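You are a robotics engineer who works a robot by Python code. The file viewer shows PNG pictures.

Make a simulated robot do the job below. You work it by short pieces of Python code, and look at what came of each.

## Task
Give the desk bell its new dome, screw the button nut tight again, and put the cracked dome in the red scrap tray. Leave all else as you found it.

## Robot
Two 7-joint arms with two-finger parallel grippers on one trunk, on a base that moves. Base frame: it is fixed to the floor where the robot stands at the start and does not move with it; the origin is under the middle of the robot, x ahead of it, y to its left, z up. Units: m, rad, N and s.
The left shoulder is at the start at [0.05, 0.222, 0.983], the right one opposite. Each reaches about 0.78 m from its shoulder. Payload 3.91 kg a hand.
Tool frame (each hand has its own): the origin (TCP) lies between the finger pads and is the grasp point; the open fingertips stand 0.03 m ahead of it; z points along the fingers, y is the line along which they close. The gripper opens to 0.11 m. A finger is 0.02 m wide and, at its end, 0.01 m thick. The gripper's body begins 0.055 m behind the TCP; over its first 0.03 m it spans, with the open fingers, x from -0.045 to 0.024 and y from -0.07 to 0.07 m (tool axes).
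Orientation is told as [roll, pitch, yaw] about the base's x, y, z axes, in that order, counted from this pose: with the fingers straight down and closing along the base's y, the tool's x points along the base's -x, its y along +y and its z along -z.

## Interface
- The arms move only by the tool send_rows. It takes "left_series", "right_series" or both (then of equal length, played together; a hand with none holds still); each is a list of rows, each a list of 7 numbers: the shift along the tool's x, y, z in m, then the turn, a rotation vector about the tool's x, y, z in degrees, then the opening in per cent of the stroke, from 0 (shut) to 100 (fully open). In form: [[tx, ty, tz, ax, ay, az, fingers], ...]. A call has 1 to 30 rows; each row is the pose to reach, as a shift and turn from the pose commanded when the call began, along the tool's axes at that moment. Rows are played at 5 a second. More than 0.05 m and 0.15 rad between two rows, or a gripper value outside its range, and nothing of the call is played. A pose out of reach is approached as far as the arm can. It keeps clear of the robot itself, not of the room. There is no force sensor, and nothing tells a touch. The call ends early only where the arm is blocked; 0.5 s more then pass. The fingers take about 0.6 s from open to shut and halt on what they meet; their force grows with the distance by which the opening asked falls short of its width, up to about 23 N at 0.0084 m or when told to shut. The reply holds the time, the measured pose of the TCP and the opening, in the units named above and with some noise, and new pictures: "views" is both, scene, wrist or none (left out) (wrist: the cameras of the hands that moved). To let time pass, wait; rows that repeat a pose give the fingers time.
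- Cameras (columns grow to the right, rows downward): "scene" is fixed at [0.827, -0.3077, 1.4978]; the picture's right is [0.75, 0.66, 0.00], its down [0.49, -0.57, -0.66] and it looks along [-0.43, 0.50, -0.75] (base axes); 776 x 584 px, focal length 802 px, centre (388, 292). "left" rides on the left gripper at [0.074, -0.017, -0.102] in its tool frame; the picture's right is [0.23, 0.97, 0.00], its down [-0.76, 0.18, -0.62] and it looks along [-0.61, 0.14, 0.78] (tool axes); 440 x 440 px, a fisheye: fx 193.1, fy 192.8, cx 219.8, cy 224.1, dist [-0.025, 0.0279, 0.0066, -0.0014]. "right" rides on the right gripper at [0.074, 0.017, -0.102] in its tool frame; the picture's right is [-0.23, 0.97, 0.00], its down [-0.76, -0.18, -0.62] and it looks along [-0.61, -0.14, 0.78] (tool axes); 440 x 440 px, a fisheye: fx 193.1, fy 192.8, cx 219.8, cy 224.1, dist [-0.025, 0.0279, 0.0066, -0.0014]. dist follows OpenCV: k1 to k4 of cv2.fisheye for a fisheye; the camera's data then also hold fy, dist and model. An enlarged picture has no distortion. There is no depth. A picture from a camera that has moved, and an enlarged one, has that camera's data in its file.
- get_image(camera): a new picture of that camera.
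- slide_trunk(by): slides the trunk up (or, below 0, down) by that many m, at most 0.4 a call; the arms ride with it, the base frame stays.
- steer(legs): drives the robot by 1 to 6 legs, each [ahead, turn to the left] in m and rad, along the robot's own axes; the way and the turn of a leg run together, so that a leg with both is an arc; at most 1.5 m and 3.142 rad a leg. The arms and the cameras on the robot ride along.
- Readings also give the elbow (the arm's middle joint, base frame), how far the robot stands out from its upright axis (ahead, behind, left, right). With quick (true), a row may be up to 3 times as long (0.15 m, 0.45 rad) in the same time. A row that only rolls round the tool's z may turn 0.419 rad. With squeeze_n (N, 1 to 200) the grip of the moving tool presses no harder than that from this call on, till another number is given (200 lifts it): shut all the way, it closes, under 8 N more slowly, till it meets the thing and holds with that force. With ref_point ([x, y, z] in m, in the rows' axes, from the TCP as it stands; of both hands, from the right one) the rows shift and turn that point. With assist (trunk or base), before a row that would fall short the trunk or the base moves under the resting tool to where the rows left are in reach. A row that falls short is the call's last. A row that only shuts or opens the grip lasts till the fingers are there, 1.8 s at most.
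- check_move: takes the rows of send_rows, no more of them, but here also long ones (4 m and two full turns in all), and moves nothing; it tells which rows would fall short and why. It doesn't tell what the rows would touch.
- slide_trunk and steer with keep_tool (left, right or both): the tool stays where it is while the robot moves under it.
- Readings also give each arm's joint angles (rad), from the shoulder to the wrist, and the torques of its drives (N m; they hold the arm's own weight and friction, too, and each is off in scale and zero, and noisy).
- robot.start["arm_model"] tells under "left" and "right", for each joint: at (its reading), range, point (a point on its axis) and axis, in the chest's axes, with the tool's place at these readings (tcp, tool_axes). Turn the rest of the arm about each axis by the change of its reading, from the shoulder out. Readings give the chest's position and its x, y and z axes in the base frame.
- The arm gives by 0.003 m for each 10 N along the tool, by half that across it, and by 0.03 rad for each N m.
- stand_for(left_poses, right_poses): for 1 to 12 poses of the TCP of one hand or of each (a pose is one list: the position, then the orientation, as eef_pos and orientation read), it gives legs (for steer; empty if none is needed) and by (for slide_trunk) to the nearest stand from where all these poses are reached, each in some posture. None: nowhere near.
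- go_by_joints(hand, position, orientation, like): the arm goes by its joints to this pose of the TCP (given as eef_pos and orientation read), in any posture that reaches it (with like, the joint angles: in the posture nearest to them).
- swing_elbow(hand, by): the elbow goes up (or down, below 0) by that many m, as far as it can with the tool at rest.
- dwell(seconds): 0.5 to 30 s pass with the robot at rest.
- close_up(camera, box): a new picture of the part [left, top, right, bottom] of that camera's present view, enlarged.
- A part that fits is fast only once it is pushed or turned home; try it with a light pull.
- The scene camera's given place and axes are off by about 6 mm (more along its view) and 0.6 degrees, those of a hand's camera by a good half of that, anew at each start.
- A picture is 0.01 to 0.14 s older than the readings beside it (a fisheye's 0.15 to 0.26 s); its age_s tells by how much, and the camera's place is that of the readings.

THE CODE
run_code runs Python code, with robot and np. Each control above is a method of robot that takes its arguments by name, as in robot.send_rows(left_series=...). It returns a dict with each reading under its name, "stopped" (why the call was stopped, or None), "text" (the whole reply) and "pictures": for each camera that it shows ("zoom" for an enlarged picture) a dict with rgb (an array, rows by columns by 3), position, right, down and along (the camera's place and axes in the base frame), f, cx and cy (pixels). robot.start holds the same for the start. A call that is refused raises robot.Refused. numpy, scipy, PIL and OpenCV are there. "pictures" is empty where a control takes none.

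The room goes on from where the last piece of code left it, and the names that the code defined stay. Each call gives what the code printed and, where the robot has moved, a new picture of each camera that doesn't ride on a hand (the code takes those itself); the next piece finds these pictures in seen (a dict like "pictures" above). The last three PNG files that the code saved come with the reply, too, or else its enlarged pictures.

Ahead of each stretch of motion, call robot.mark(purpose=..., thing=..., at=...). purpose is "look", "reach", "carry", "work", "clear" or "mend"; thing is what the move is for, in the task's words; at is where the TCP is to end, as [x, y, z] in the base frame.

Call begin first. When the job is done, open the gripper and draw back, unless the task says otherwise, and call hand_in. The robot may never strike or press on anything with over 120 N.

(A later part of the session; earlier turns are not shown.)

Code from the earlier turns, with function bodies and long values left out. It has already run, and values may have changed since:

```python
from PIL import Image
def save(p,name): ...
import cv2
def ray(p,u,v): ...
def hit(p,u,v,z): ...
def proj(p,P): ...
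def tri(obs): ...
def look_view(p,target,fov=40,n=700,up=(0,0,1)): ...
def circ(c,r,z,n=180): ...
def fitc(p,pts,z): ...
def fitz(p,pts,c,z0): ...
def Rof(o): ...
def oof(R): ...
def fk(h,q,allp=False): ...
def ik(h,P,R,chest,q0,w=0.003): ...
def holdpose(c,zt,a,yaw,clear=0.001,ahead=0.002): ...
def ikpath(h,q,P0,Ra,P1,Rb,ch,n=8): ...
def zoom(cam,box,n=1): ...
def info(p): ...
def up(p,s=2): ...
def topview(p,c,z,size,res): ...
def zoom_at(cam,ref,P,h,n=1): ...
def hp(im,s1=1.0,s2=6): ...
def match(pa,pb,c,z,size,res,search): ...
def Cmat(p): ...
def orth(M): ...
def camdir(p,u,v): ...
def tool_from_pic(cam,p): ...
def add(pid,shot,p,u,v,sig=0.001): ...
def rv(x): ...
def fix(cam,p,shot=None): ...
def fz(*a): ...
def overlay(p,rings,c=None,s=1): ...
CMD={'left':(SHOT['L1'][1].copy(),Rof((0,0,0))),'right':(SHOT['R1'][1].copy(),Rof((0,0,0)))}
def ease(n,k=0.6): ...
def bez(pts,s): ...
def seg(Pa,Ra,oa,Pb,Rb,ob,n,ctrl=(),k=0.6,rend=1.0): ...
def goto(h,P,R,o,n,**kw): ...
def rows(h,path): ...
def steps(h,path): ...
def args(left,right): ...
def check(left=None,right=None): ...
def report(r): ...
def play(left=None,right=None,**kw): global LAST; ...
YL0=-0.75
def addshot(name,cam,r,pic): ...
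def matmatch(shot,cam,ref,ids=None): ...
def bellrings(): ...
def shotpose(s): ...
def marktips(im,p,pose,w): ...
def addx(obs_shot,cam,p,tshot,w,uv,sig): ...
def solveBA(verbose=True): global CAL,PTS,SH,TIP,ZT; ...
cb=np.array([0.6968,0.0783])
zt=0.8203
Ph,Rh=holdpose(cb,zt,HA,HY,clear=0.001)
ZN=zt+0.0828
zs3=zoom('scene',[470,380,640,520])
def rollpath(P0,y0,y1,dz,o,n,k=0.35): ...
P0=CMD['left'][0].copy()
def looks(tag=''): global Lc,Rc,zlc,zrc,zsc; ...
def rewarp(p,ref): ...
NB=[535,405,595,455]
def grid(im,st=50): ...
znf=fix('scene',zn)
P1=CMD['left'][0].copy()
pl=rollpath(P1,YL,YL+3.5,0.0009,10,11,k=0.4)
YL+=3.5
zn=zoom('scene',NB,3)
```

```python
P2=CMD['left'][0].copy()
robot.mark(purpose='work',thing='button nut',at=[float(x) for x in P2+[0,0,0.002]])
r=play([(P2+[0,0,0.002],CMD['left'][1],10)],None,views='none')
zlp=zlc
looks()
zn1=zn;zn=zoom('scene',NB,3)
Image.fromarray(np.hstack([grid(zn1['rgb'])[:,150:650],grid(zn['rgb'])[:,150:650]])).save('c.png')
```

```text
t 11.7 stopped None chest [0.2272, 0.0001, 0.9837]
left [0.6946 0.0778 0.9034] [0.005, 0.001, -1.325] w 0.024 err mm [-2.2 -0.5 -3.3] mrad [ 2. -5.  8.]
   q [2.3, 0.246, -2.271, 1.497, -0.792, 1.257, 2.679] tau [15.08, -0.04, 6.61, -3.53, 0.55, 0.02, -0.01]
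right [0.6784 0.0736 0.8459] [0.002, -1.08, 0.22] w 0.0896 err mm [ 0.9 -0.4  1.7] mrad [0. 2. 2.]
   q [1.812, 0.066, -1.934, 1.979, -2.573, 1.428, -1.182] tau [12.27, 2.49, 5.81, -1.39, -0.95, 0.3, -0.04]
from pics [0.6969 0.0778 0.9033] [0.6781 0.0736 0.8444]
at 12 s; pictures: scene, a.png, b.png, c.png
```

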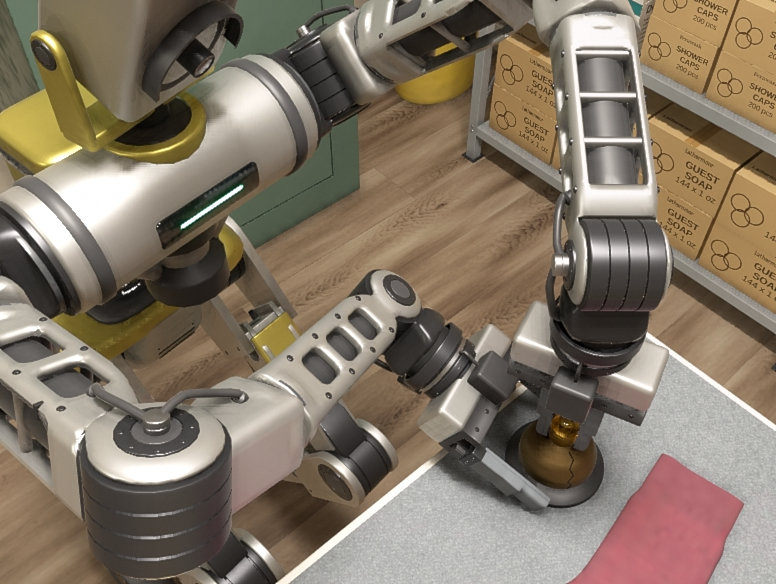

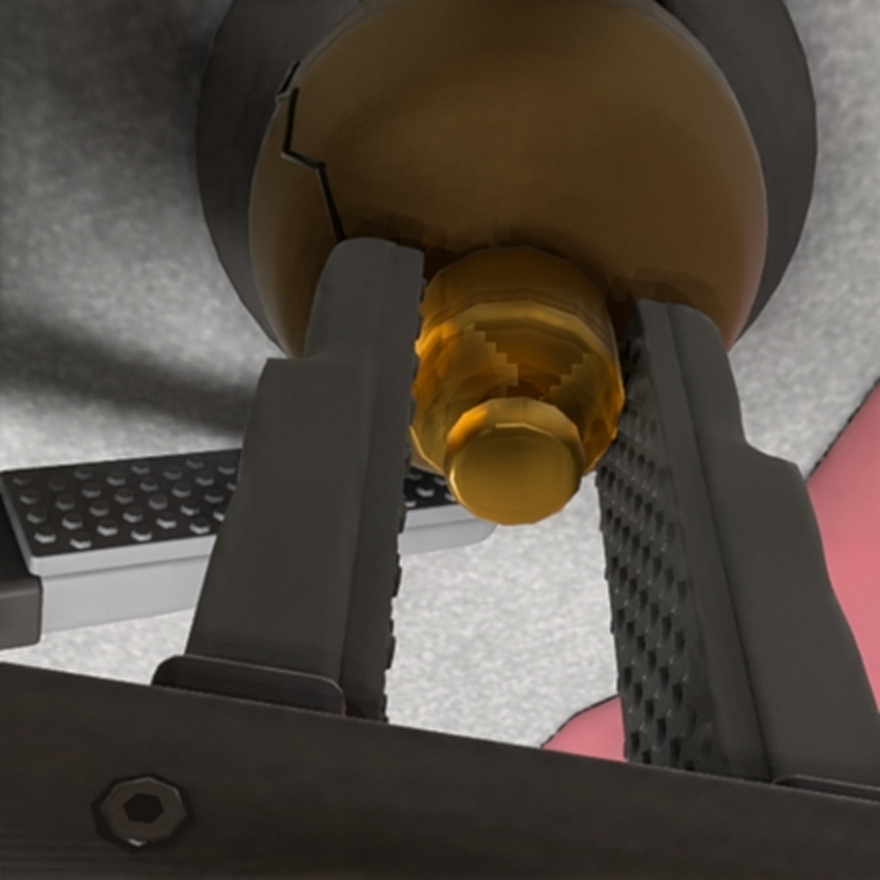

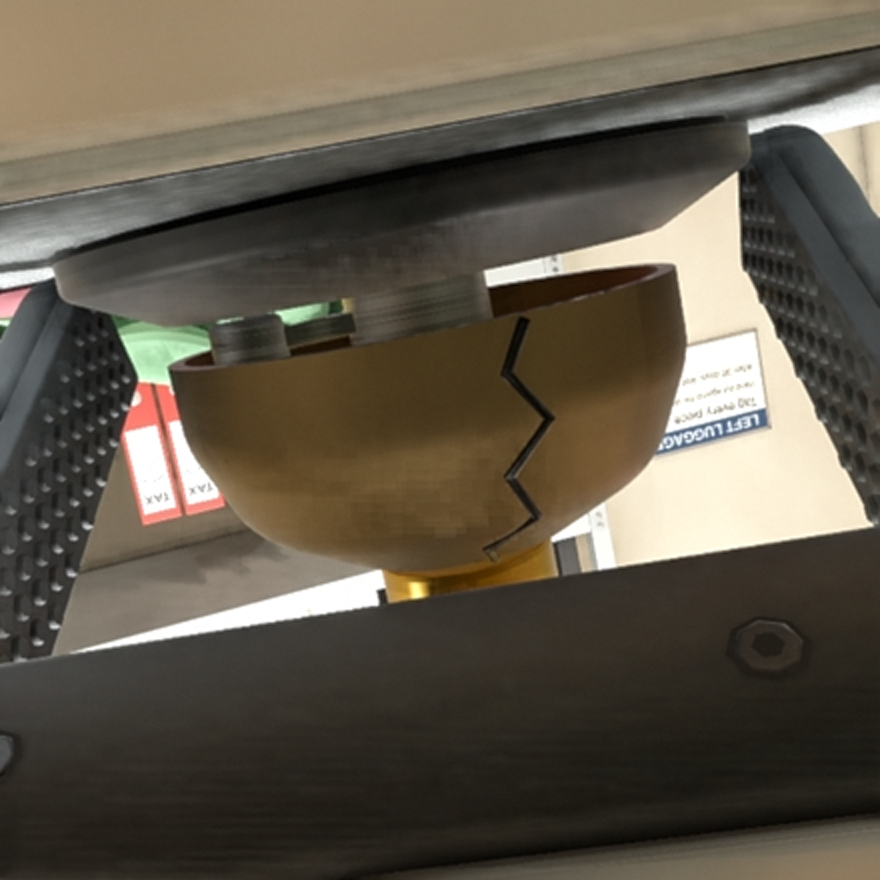

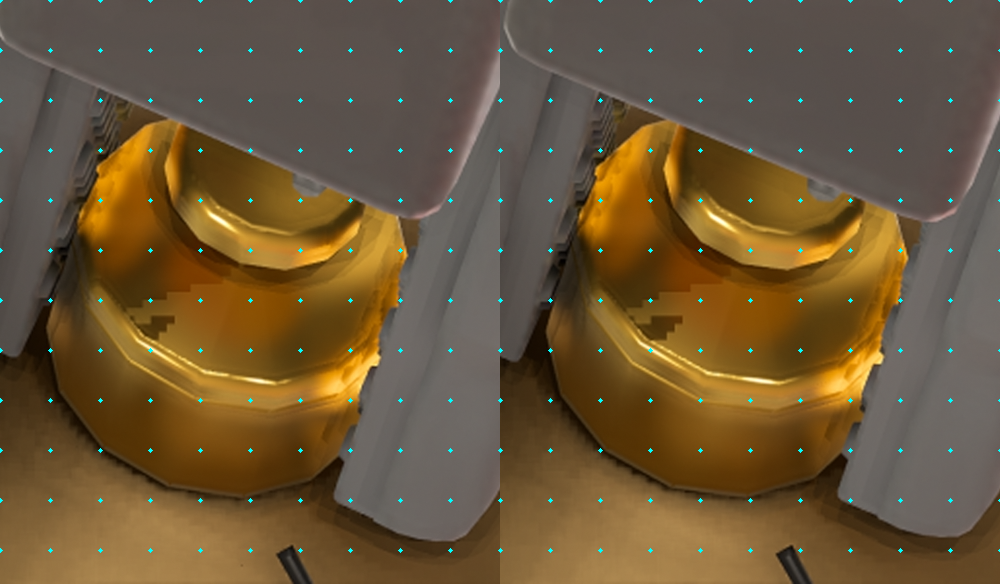

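```python
r=robot.dwell(seconds=0.5);report(r)
zn=zoom('scene',NB,3)
Image.fromarray(np.hstack([grid(zn1['rgb'])[:,150:650],grid(zn['rgb'])[:,150:650]])).save('c.png')
```

```text
t 12.2 stopped None chest [0.2272, 0.0001, 0.9838]
left [0.6945 0.0777 0.9035] [0.005, 0.001, -1.325] w 0.024 err mm [-2.3 -0.6 -3.2] mrad [ 2. -5.  8.]
   q [2.302, 0.246, -2.271, 1.497, -0.792, 1.257, 2.681] tau [14.53, 0.12, 6.64, -3.65, 0.56, 0.07, -0.04]
right [0.6784 0.0736 0.8459] [0.002, -1.08, 0.22] w 0.0896 err mm [ 0.9 -0.4  1.7] mrad [0. 2. 2.]
   q [1.812, 0.066, -1.936, 1.981, -2.573, 1.428, -1.182] tau [11.83, 2.06, 6.32, -1.59, -0.85, 0.45, -0.09]
at 12 s; pictures: scene, c.png
```

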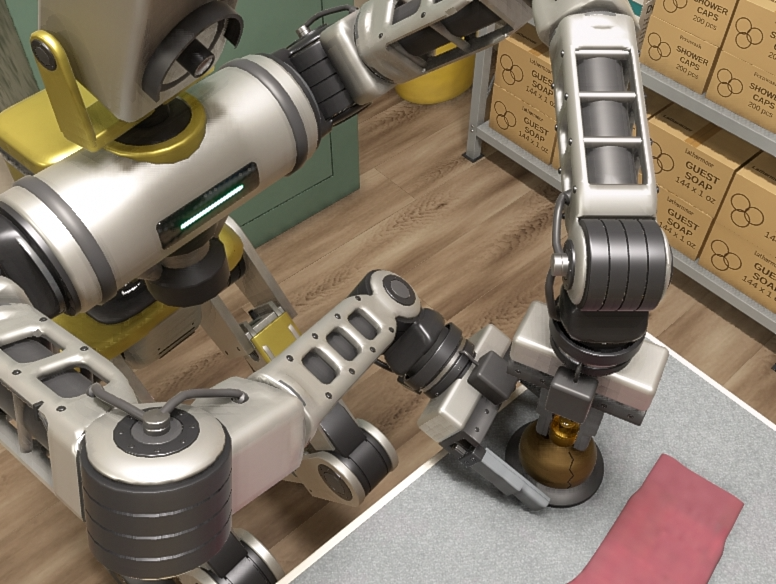

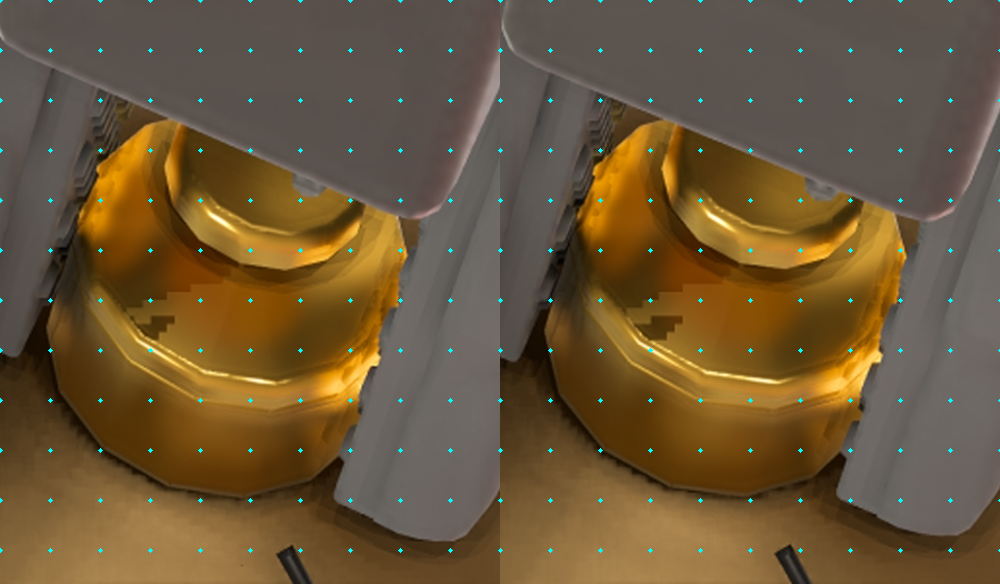

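```python
Pc,Rc_=CMD['left']
Pg=np.array([*cb,ZN+0.0009])
robot.mark(purpose='work',thing='button nut',at=[float(x) for x in Pg])
YB=-0.57
pl=[(Pc,Rc_,33)]+rollpath(Pc,YL,YB,Pg[2]-Pc[2],33,16,k=0.35)
pl+=[(pl[-1][0],pl[-1][1],10)]
print(steps('left',pl))
r=play(pl,None,views='none');YL=YB
assert not r['stopped'] and 0.022<r['left_gripper_width']<0.026
pl=rollpath(CMD['left'][0],YL,YL+5.6,0.003,10,17,k=0.4);YL+=5.6
r=play(pl,None,views='none')
looks()
zn2=zn;zn=zoom('scene',NB,3)
Image.fromarray(np.hstack([grid(zn2['rgb'])[:,150:650],grid(zn['rgb'])[:,150:650]])).save('c.png')
```

```text
(np.float64(0.0001978198242188478), 0.40443164062500037)
t 16.8 stopped None chest [0.2266, 0.0006, 0.9809]
left [0.6965 0.0782 0.9028] [-0.002, -0.004, -0.566] w 0.024 err mm [-0.3 -0.1 -1.2] mrad [-4. -2.  4.]
   q [1.859, 0.414, -1.611, 1.492, -1.311, 1.662, -2.621] tau [14.22, -0.53, 7.14, -1.4, 0.12, -0.14, -0.02]
right [0.6784 0.0736 0.8458] [-0.003, -1.078, 0.223] w 0.0896 err mm [ 0.9 -0.4  1.6] mrad [-2.  4.  0.]
   q [1.817, 0.068, -1.93, 1.979, -2.566, 1.426, -1.187] tau [12.37, 1.94, 5.94, -1.7, -1.0, 0.45, 0.01]
t 20.6 stopped None chest [0.2271, 0.0003, 0.9835]
left [0.6962 0.0771 0.9039] [0.003, 0.002, -1.253] w 0.024 err mm [-0.6 -1.2 -3.1] mrad [ 3. -2.  0.]
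   q [2.292, 0.251, -2.255, 1.492, -0.806, 1.271, 2.759] tau [15.63, 0.05, 7.08, -4.3, 0.48, -0.21, -0.04]
right [0.6787 0.0733 0.8459] [0.0, -1.079, 0.22] w 0.0896 err mm [ 1.2 -0.7  1.7] mrad [-1.  3. -0.]
   q [1.812, 0.068, -1.934, 1.981, -2.573, 1.428, -1.182] tau [11.63, 2.3, 6.09, -0.93, -0.87, 0.0, -0.09]
from pics [0.6966 0.078  0.9031] [0.6783 0.0733 0.8445]
at 21 s; pictures: scene, a.png, b.png, c.png
```

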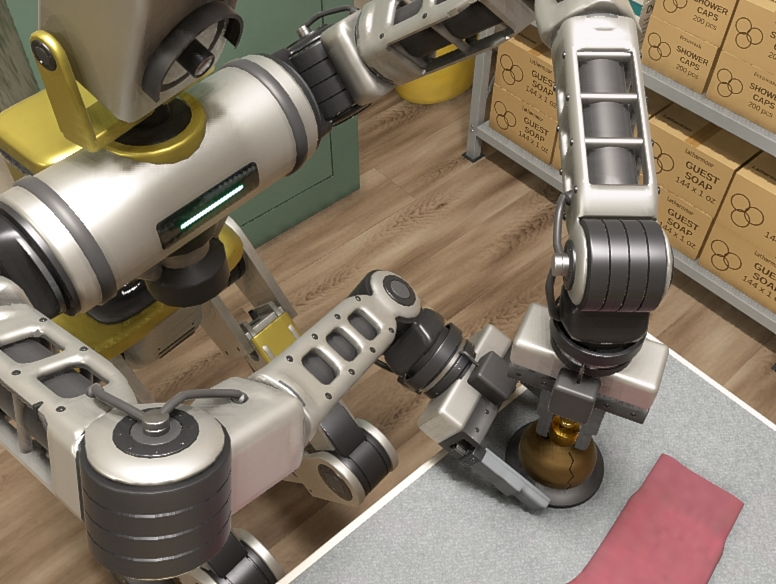

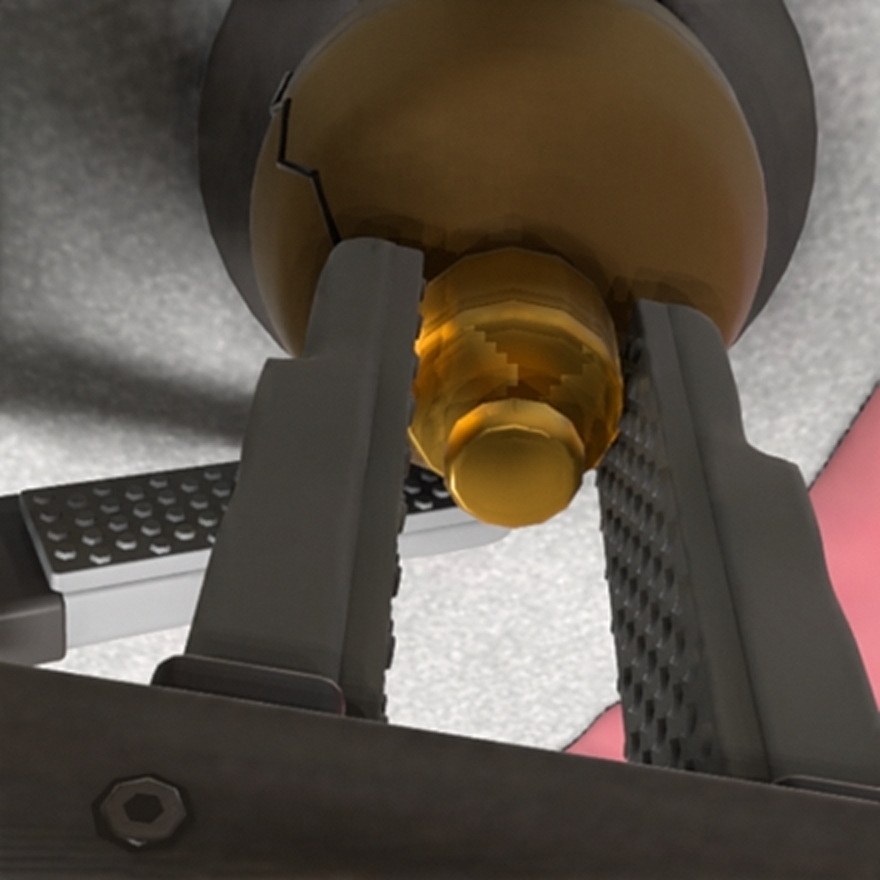

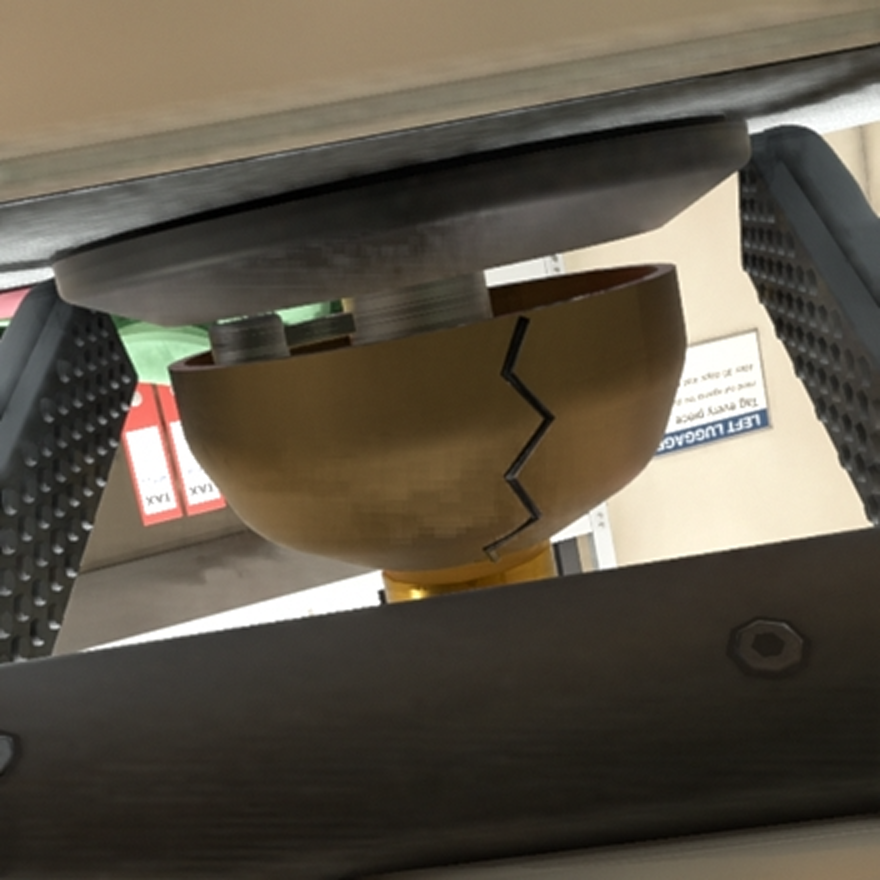

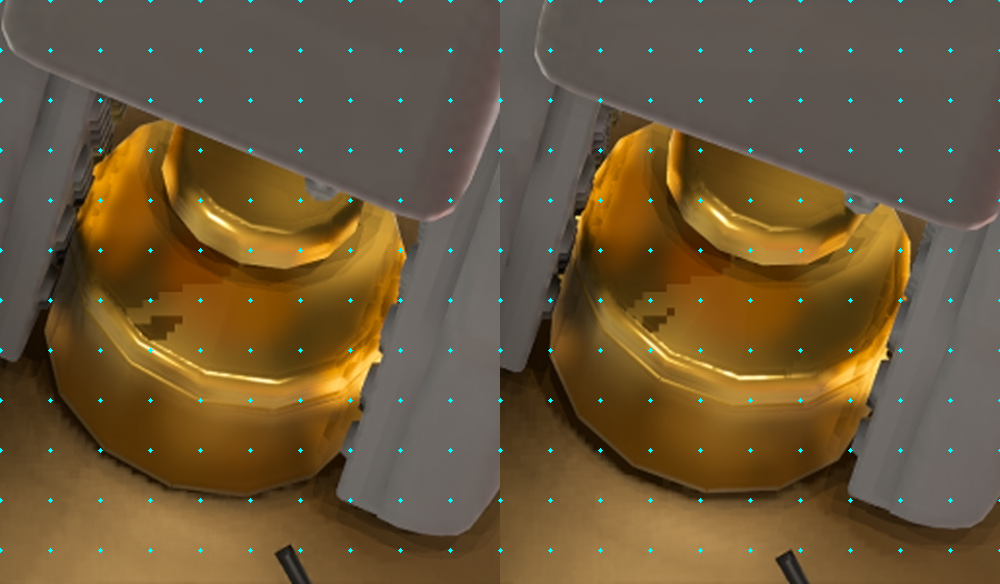

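```python
def unscrew_stroke(zg,dz=0.003):
    global YL
    Pc,Rc_=CMD['left'];Pg=np.array([*cb,zg])
    robot.mark(purpose='work',thing='button nut',at=[float(x) for x in Pg])
    YB=-0.62
    pl=[(Pc,Rc_,33)]+rollpath(Pc,YL,YB,Pg[2]-Pc[2],33,16,k=0.33)
    pl+=[(pl[-1][0],pl[-1][1],10)]
    r=play(pl,None,views='none');YL=YB
    assert not r['stopped'] and 0.022<r['left_gripper_width']<0.026
    pl=rollpath(CMD['left'][0],YL,YL+5.65,dz,10,17,k=0.4);YL+=5.65
    return play(pl,None,views='none')
r=unscrew_stroke(ZN+0.0017)
looks()
zn2=zn;zn=zoom('scene',NB,3)
Image.fromarray(np.hstack([grid(zn2['rgb'])[:,150:650],grid(zn['rgb'])[:,150:650]])).save('c.png')
```

```text
t 25.1 stopped None chest [0.2267, -0.0006, 0.9852]
left [0.6975 0.0785 0.9034] [-0.003, 0.0, -0.62] w 0.0238 err mm [ 0.7  0.2 -1.4] mrad [-2.  2. -0.]
   q [1.833, 0.414, -1.583, 1.496, -1.335, 1.679, -2.67] tau [14.07, -0.04, 7.03, -1.22, -0.02, -0.13, -0.12]
right [0.6786 0.0734 0.8458] [-0.001, -1.079, 0.224] w 0.0896 err mm [ 1.1 -0.6  1.6] mrad [-1.  3.  3.]
   q [1.808, 0.066, -1.939, 1.977, -2.576, 1.426, -1.18] tau [11.89, 1.76, 6.3, -0.89, -0.95, 0.14, -0.01]
t 28.9 stopped None chest [0.2269, 0.0005, 0.9845]
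left [0.6961 0.0791 0.9046] [0.001, 0.003, -1.251] w 0.0238 err mm [-0.7  0.8 -3.2] mrad [ 3. -0.  2.]
   q [2.279, 0.262, -2.236, 1.491, -0.822, 1.285, 2.77] tau [15.77, 0.41, 6.77, -5.03, 0.21, -0.21, -0.03]
right [0.6786 0.0734 0.846 ] [0.002, -1.082, 0.22] w 0.0896 err mm [ 1.1 -0.6  1.8] mrad [1. 0. 2.]
   q [1.812, 0.068, -1.934, 1.979, -2.573, 1.428, -1.182] tau [12.12, 2.01, 5.64, -1.34, -0.9, 0.25, -0.06]
from pics [0.6966 0.0774 0.9045] [0.6777 0.0741 0.8467]
at 29 s; pictures: scene, a.png, b.png, c.png
```

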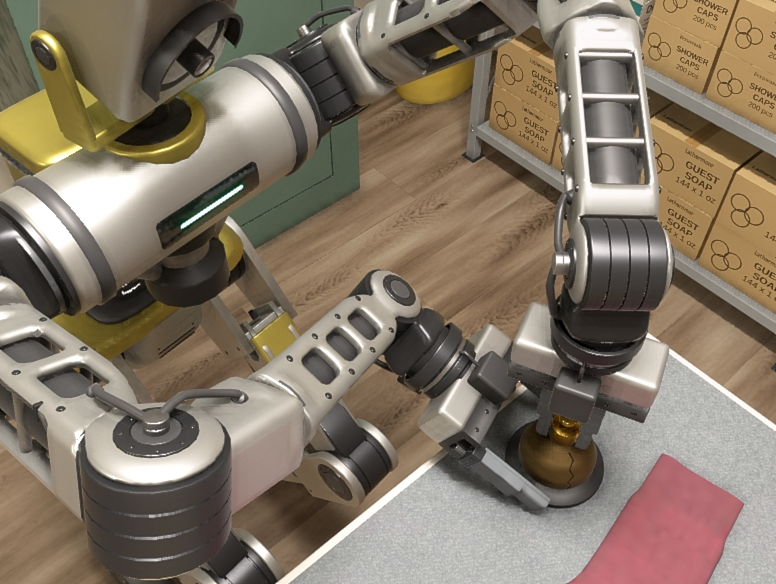

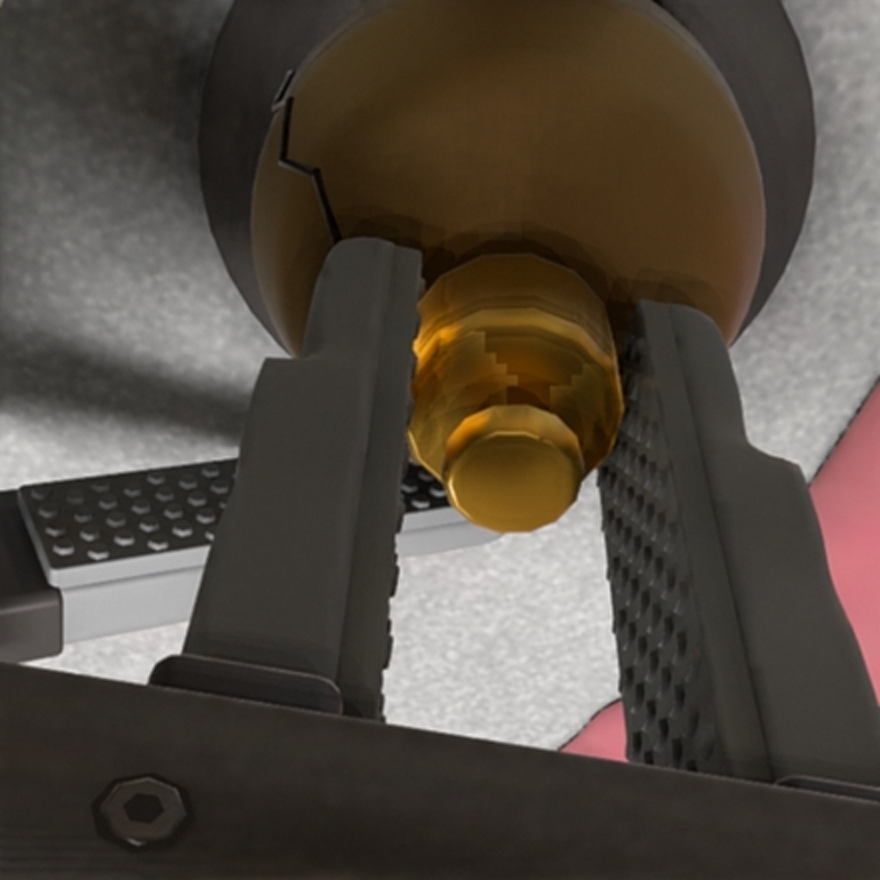

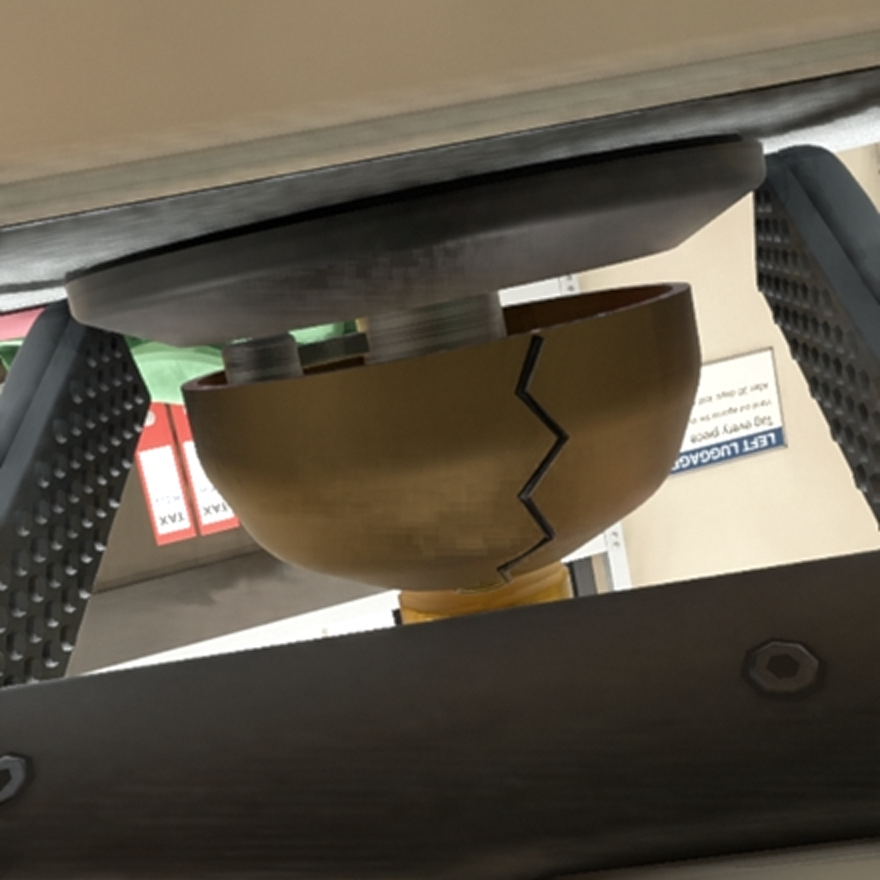

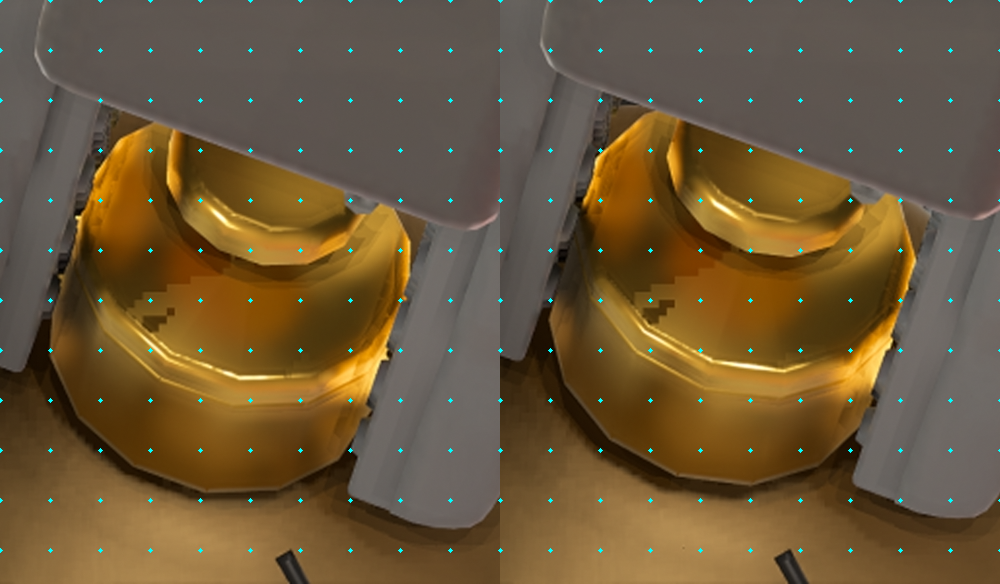

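```python
r=unscrew_stroke(ZN+0.0028)
looks()
zn2=zn;zn=zoom('scene',NB,3)
Image.fromarray(np.hstack([grid(zn2['rgb'])[:,150:650],grid(zn['rgb'])[:,150:650]])).save('c.png')
```

```text
t 33.4 stopped None chest [0.2271, -0.0003, 0.9836]
left [0.6958 0.0791 0.9051] [-0.005, -0.002, -0.62] w 0.0238 err mm [-1.   0.8 -0.8] mrad [-5.  1. -0.]
   q [1.833, 0.414, -1.574, 1.494, -1.337, 1.686, -2.669] tau [14.31, -0.37, 6.74, -1.3, 0.0, -0.06, -0.01]
right [0.6787 0.0734 0.8458] [-0.004, -1.079, 0.222] w 0.0896 err mm [ 1.2 -0.6  1.6] mrad [-3.  3. -2.]
   q [1.81, 0.066, -1.937, 1.977, -2.574, 1.428, -1.182] tau [11.61, 1.31, 6.19, -0.59, -0.99, 0.11, -0.02]
t 37.3 stopped None chest [0.2272, 0.0005, 0.9838]
left [0.6968 0.0782 0.9074] [0.004, 0.002, -1.253] w 0.0238 err mm [ 0.  -0.1 -1.5] mrad [ 3. -3.  0.]
   q [2.281, 0.262, -2.231, 1.487, -0.822, 1.292, 2.768] tau [13.97, 0.06, 5.57, -3.82, 0.06, -0.14, -0.04]
right [0.6786 0.0735 0.8458] [-0.004, -1.079, 0.222] w 0.0896 err mm [ 1.1 -0.5  1.6] mrad [-3.  3. -2.]
   q [1.812, 0.066, -1.936, 1.977, -2.573, 1.428, -1.182] tau [12.17, 1.7, 6.21, -1.48, -0.74, 0.33, -0.07]
from pics [0.696  0.0775 0.9073] [0.6776 0.0742 0.8466]
at 37 s; pictures: scene, a.png, b.png, c.png
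```

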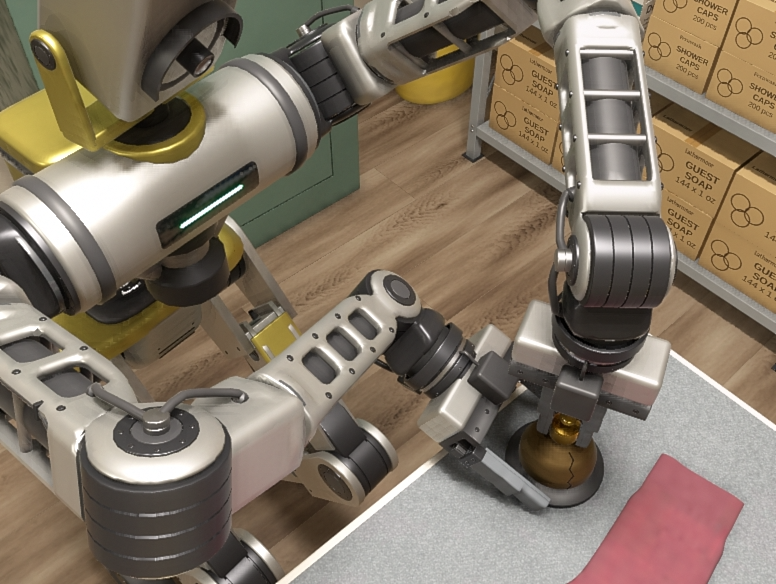

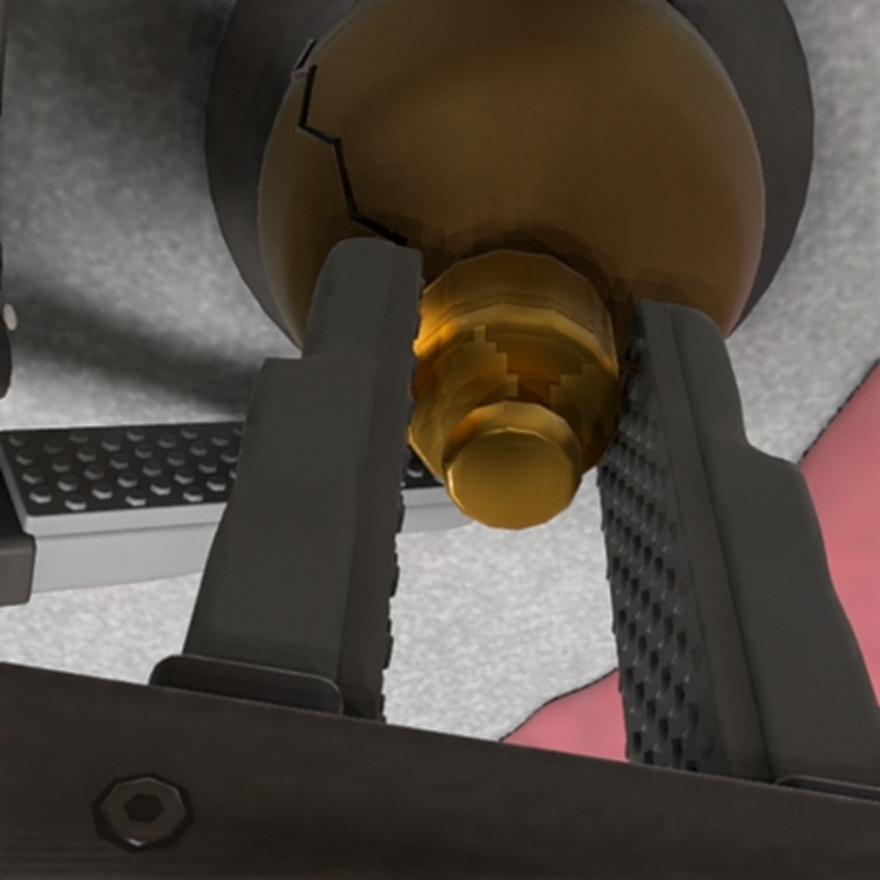

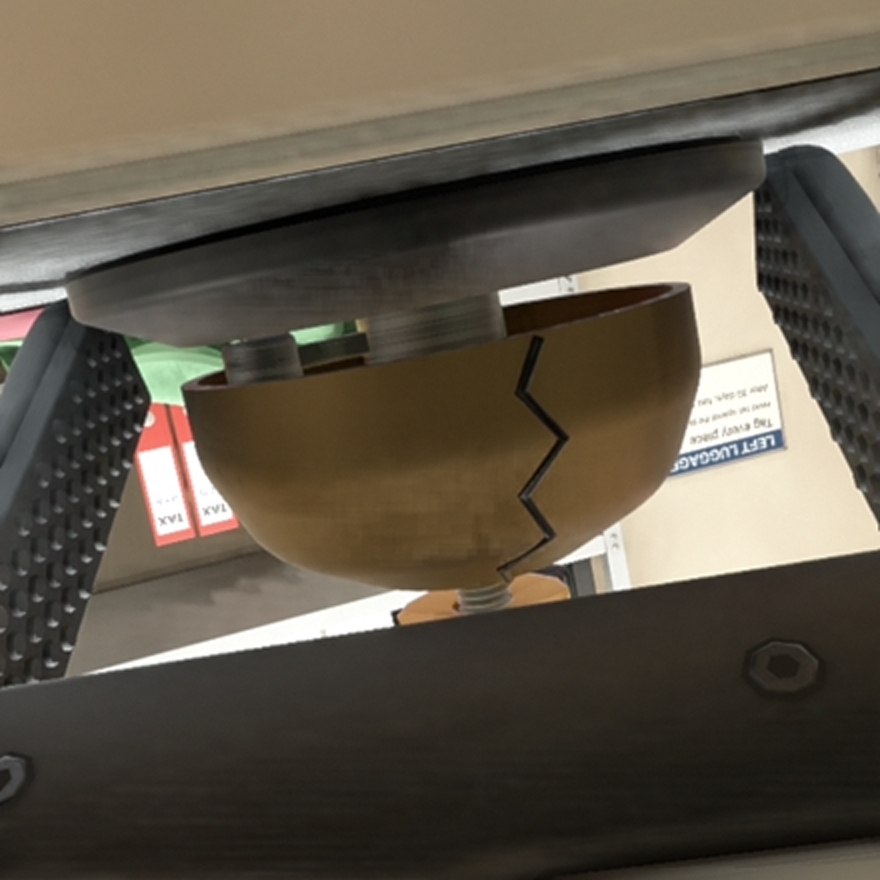

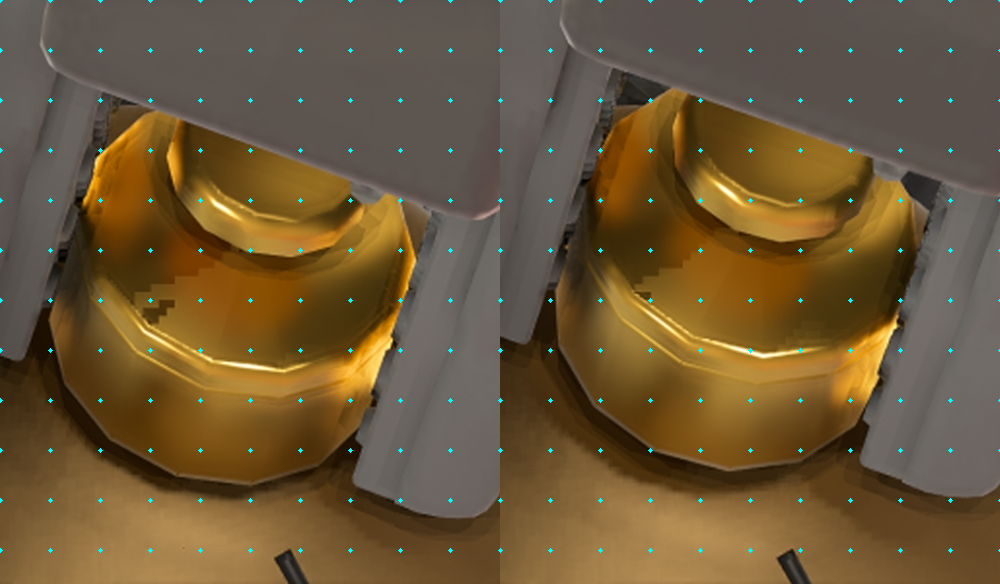

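```python
PFREE,RFREE=CMD['left'][0].copy(),CMD['left'][1].copy();YFREE=YL;zl_free=zlc;zn_free=zn
tgt=PFREE+[0,0,0.02]
robot.mark(purpose='carry',thing='button nut',at=[float(x) for x in tgt])
r=play(goto('left',tgt,RFREE,10,3),None,views='none')
looks()
zn=zoom('scene',NB,3);save(zn,'c.png')
```

```text
t 38.5 stopped None chest [0.2273, 0.0005, 0.9838]
left [0.6978 0.0784 0.9268] [0.002, 0.0, -1.253] w 0.0142 err mm [ 1.   0.1 -2.1] mrad [ 1. -2.  0.]
   q [2.306, 0.264, -2.211, 1.456, -0.801, 1.342, 2.752] tau [13.14, -0.01, 5.82, -3.79, 0.21, 0.0, -0.07]
right [0.6785 0.0736 0.8459] [-0.001, -1.081, 0.224] w 0.0896 err mm [ 1.  -0.4  1.7] mrad [-1.  1.  3.]
   q [1.812, 0.066, -1.936, 1.979, -2.573, 1.428, -1.182] tau [12.27, 2.01, 5.88, -1.08, -0.87, 0.19, -0.06]
from pics [0.6963 0.0764 0.9281] [0.6777 0.0743 0.8466]
at 39 s; pictures: scene, a.png, b.png, c.png
```

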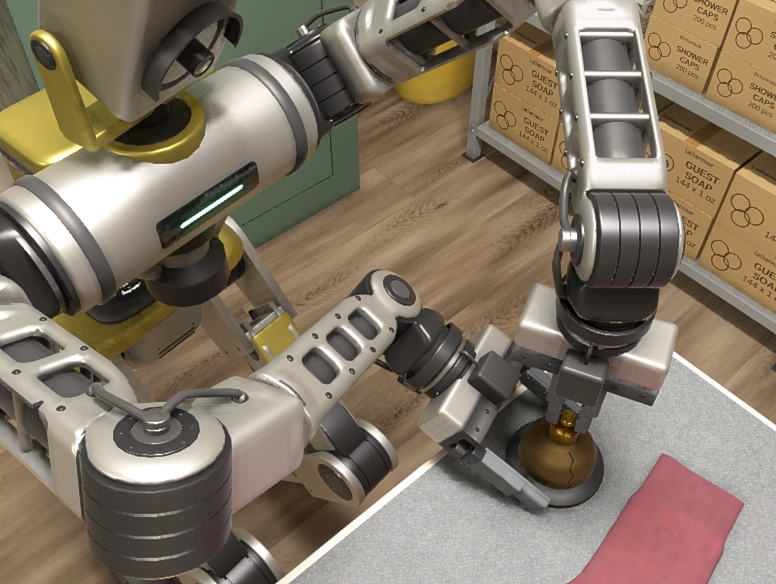

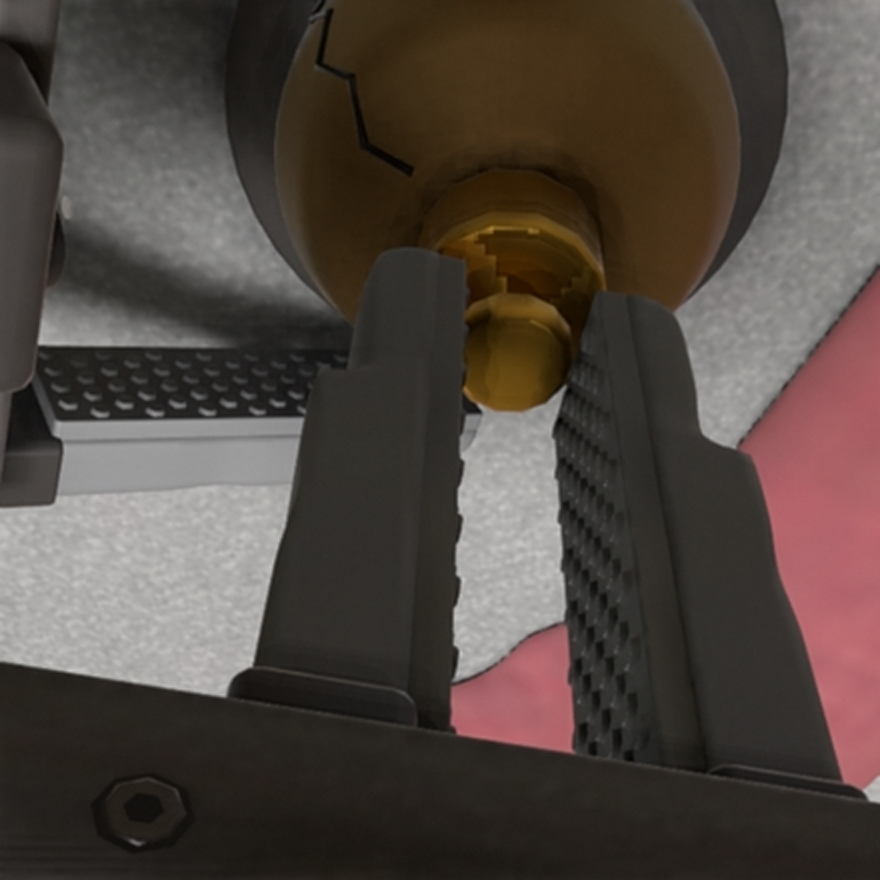

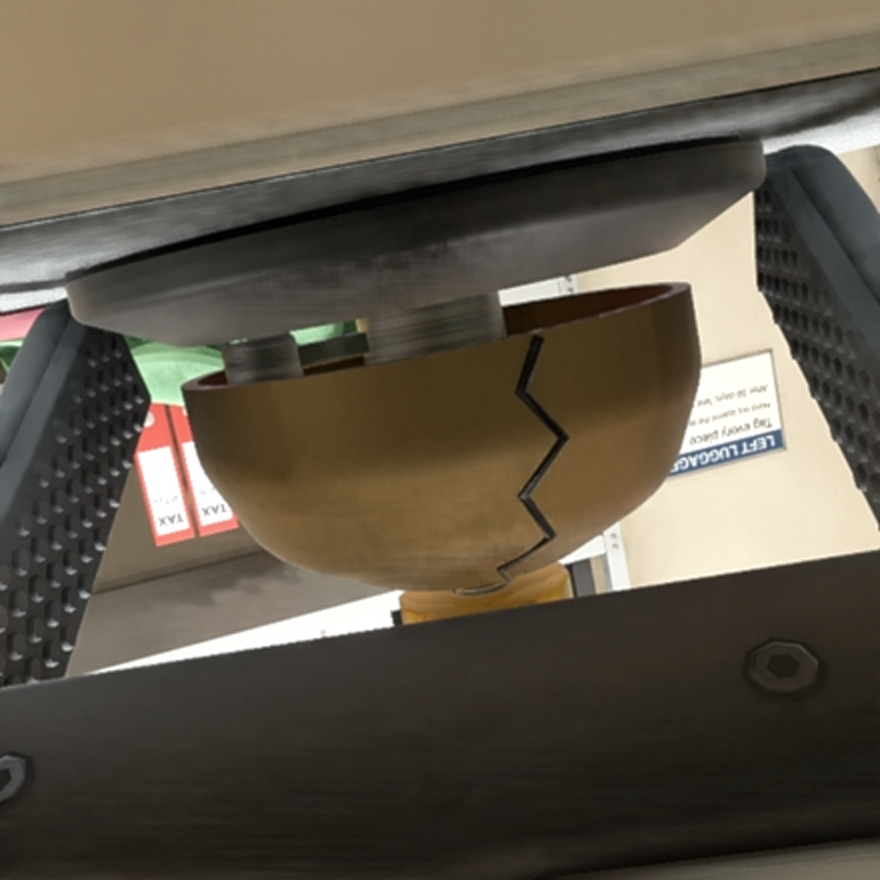

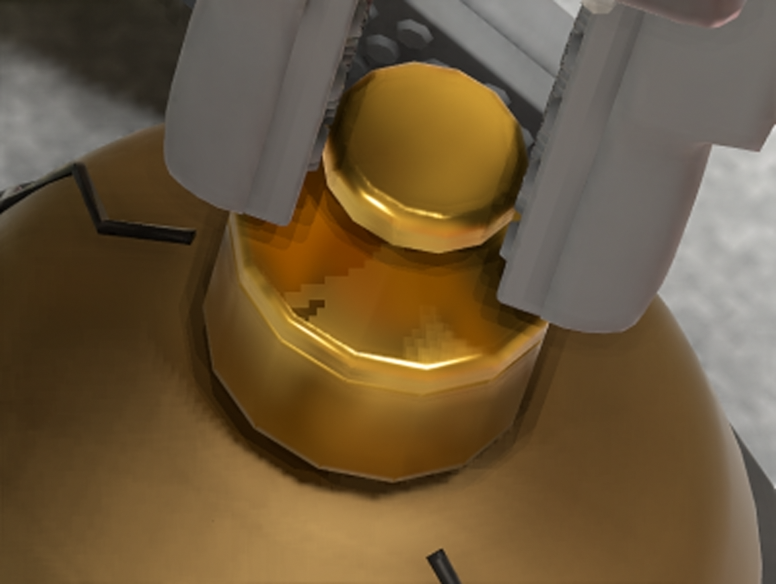

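```python
r=robot.dwell(seconds=0.5);report(r)
Rc=robot.get_image(camera='right')['pictures']['right']
z=up(zoom_at('right',Rc,(*cb,zt+0.052),25,3));save(z,'a.png');info(z)
zf=fix('right',z,(Ph,Rh))
Image.fromarray(overlay(zf,[(0.0126,zt+0.050),(0.0126,zt+0.053),(0.0126,zt+0.056)])).save('b.png')
zn=zoom('scene',NB,3)
Image.fromarray(np.hstack([grid(zn2['rgb'])[:,150:650],grid(zn_free['rgb'])[:,150:650],grid(zn['rgb'])[:,150:650]])).save('c.png')
```

```text
t 39.0 stopped None chest [0.2273, 0.0006, 0.9839]
left [0.6977 0.0783 0.9268] [0.004, 0.0, -1.253] w 0.0141 err mm [ 0.9  0.  -2.1] mrad [ 1. -4.  0.]
   q [2.306, 0.262, -2.211, 1.457, -0.801, 1.34, 2.754] tau [13.21, -0.58, 6.06, -3.22, 0.5, -0.07, -0.08]
right [0.6785 0.0735 0.8459] [-0.001, -1.081, 0.224] w 0.0896 err mm [ 1.  -0.5  1.7] mrad [-1.  1.  3.]
   q [1.812, 0.066, -1.936, 1.979, -2.573, 1.428, -1.182] tau [11.78, 2.45, 6.56, -1.13, -0.85, 0.2, -0.02]
{'position': array([0.5521, 0.0635, 0.8296]), 'right': array([-0.1093,  0.9738,  0.199 ]), 'down': array([-0.146 , -0.2138,  0.9659]), 'along': array([0.9833, 0.0765, 0.1655]), 'f': 3282.8, 'cx': 295.7, 'cy': 71.9, 'age_s': 0.217} (880, 880, 3)
at 39 s; pictures: scene, a.png, b.png, c.png
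```

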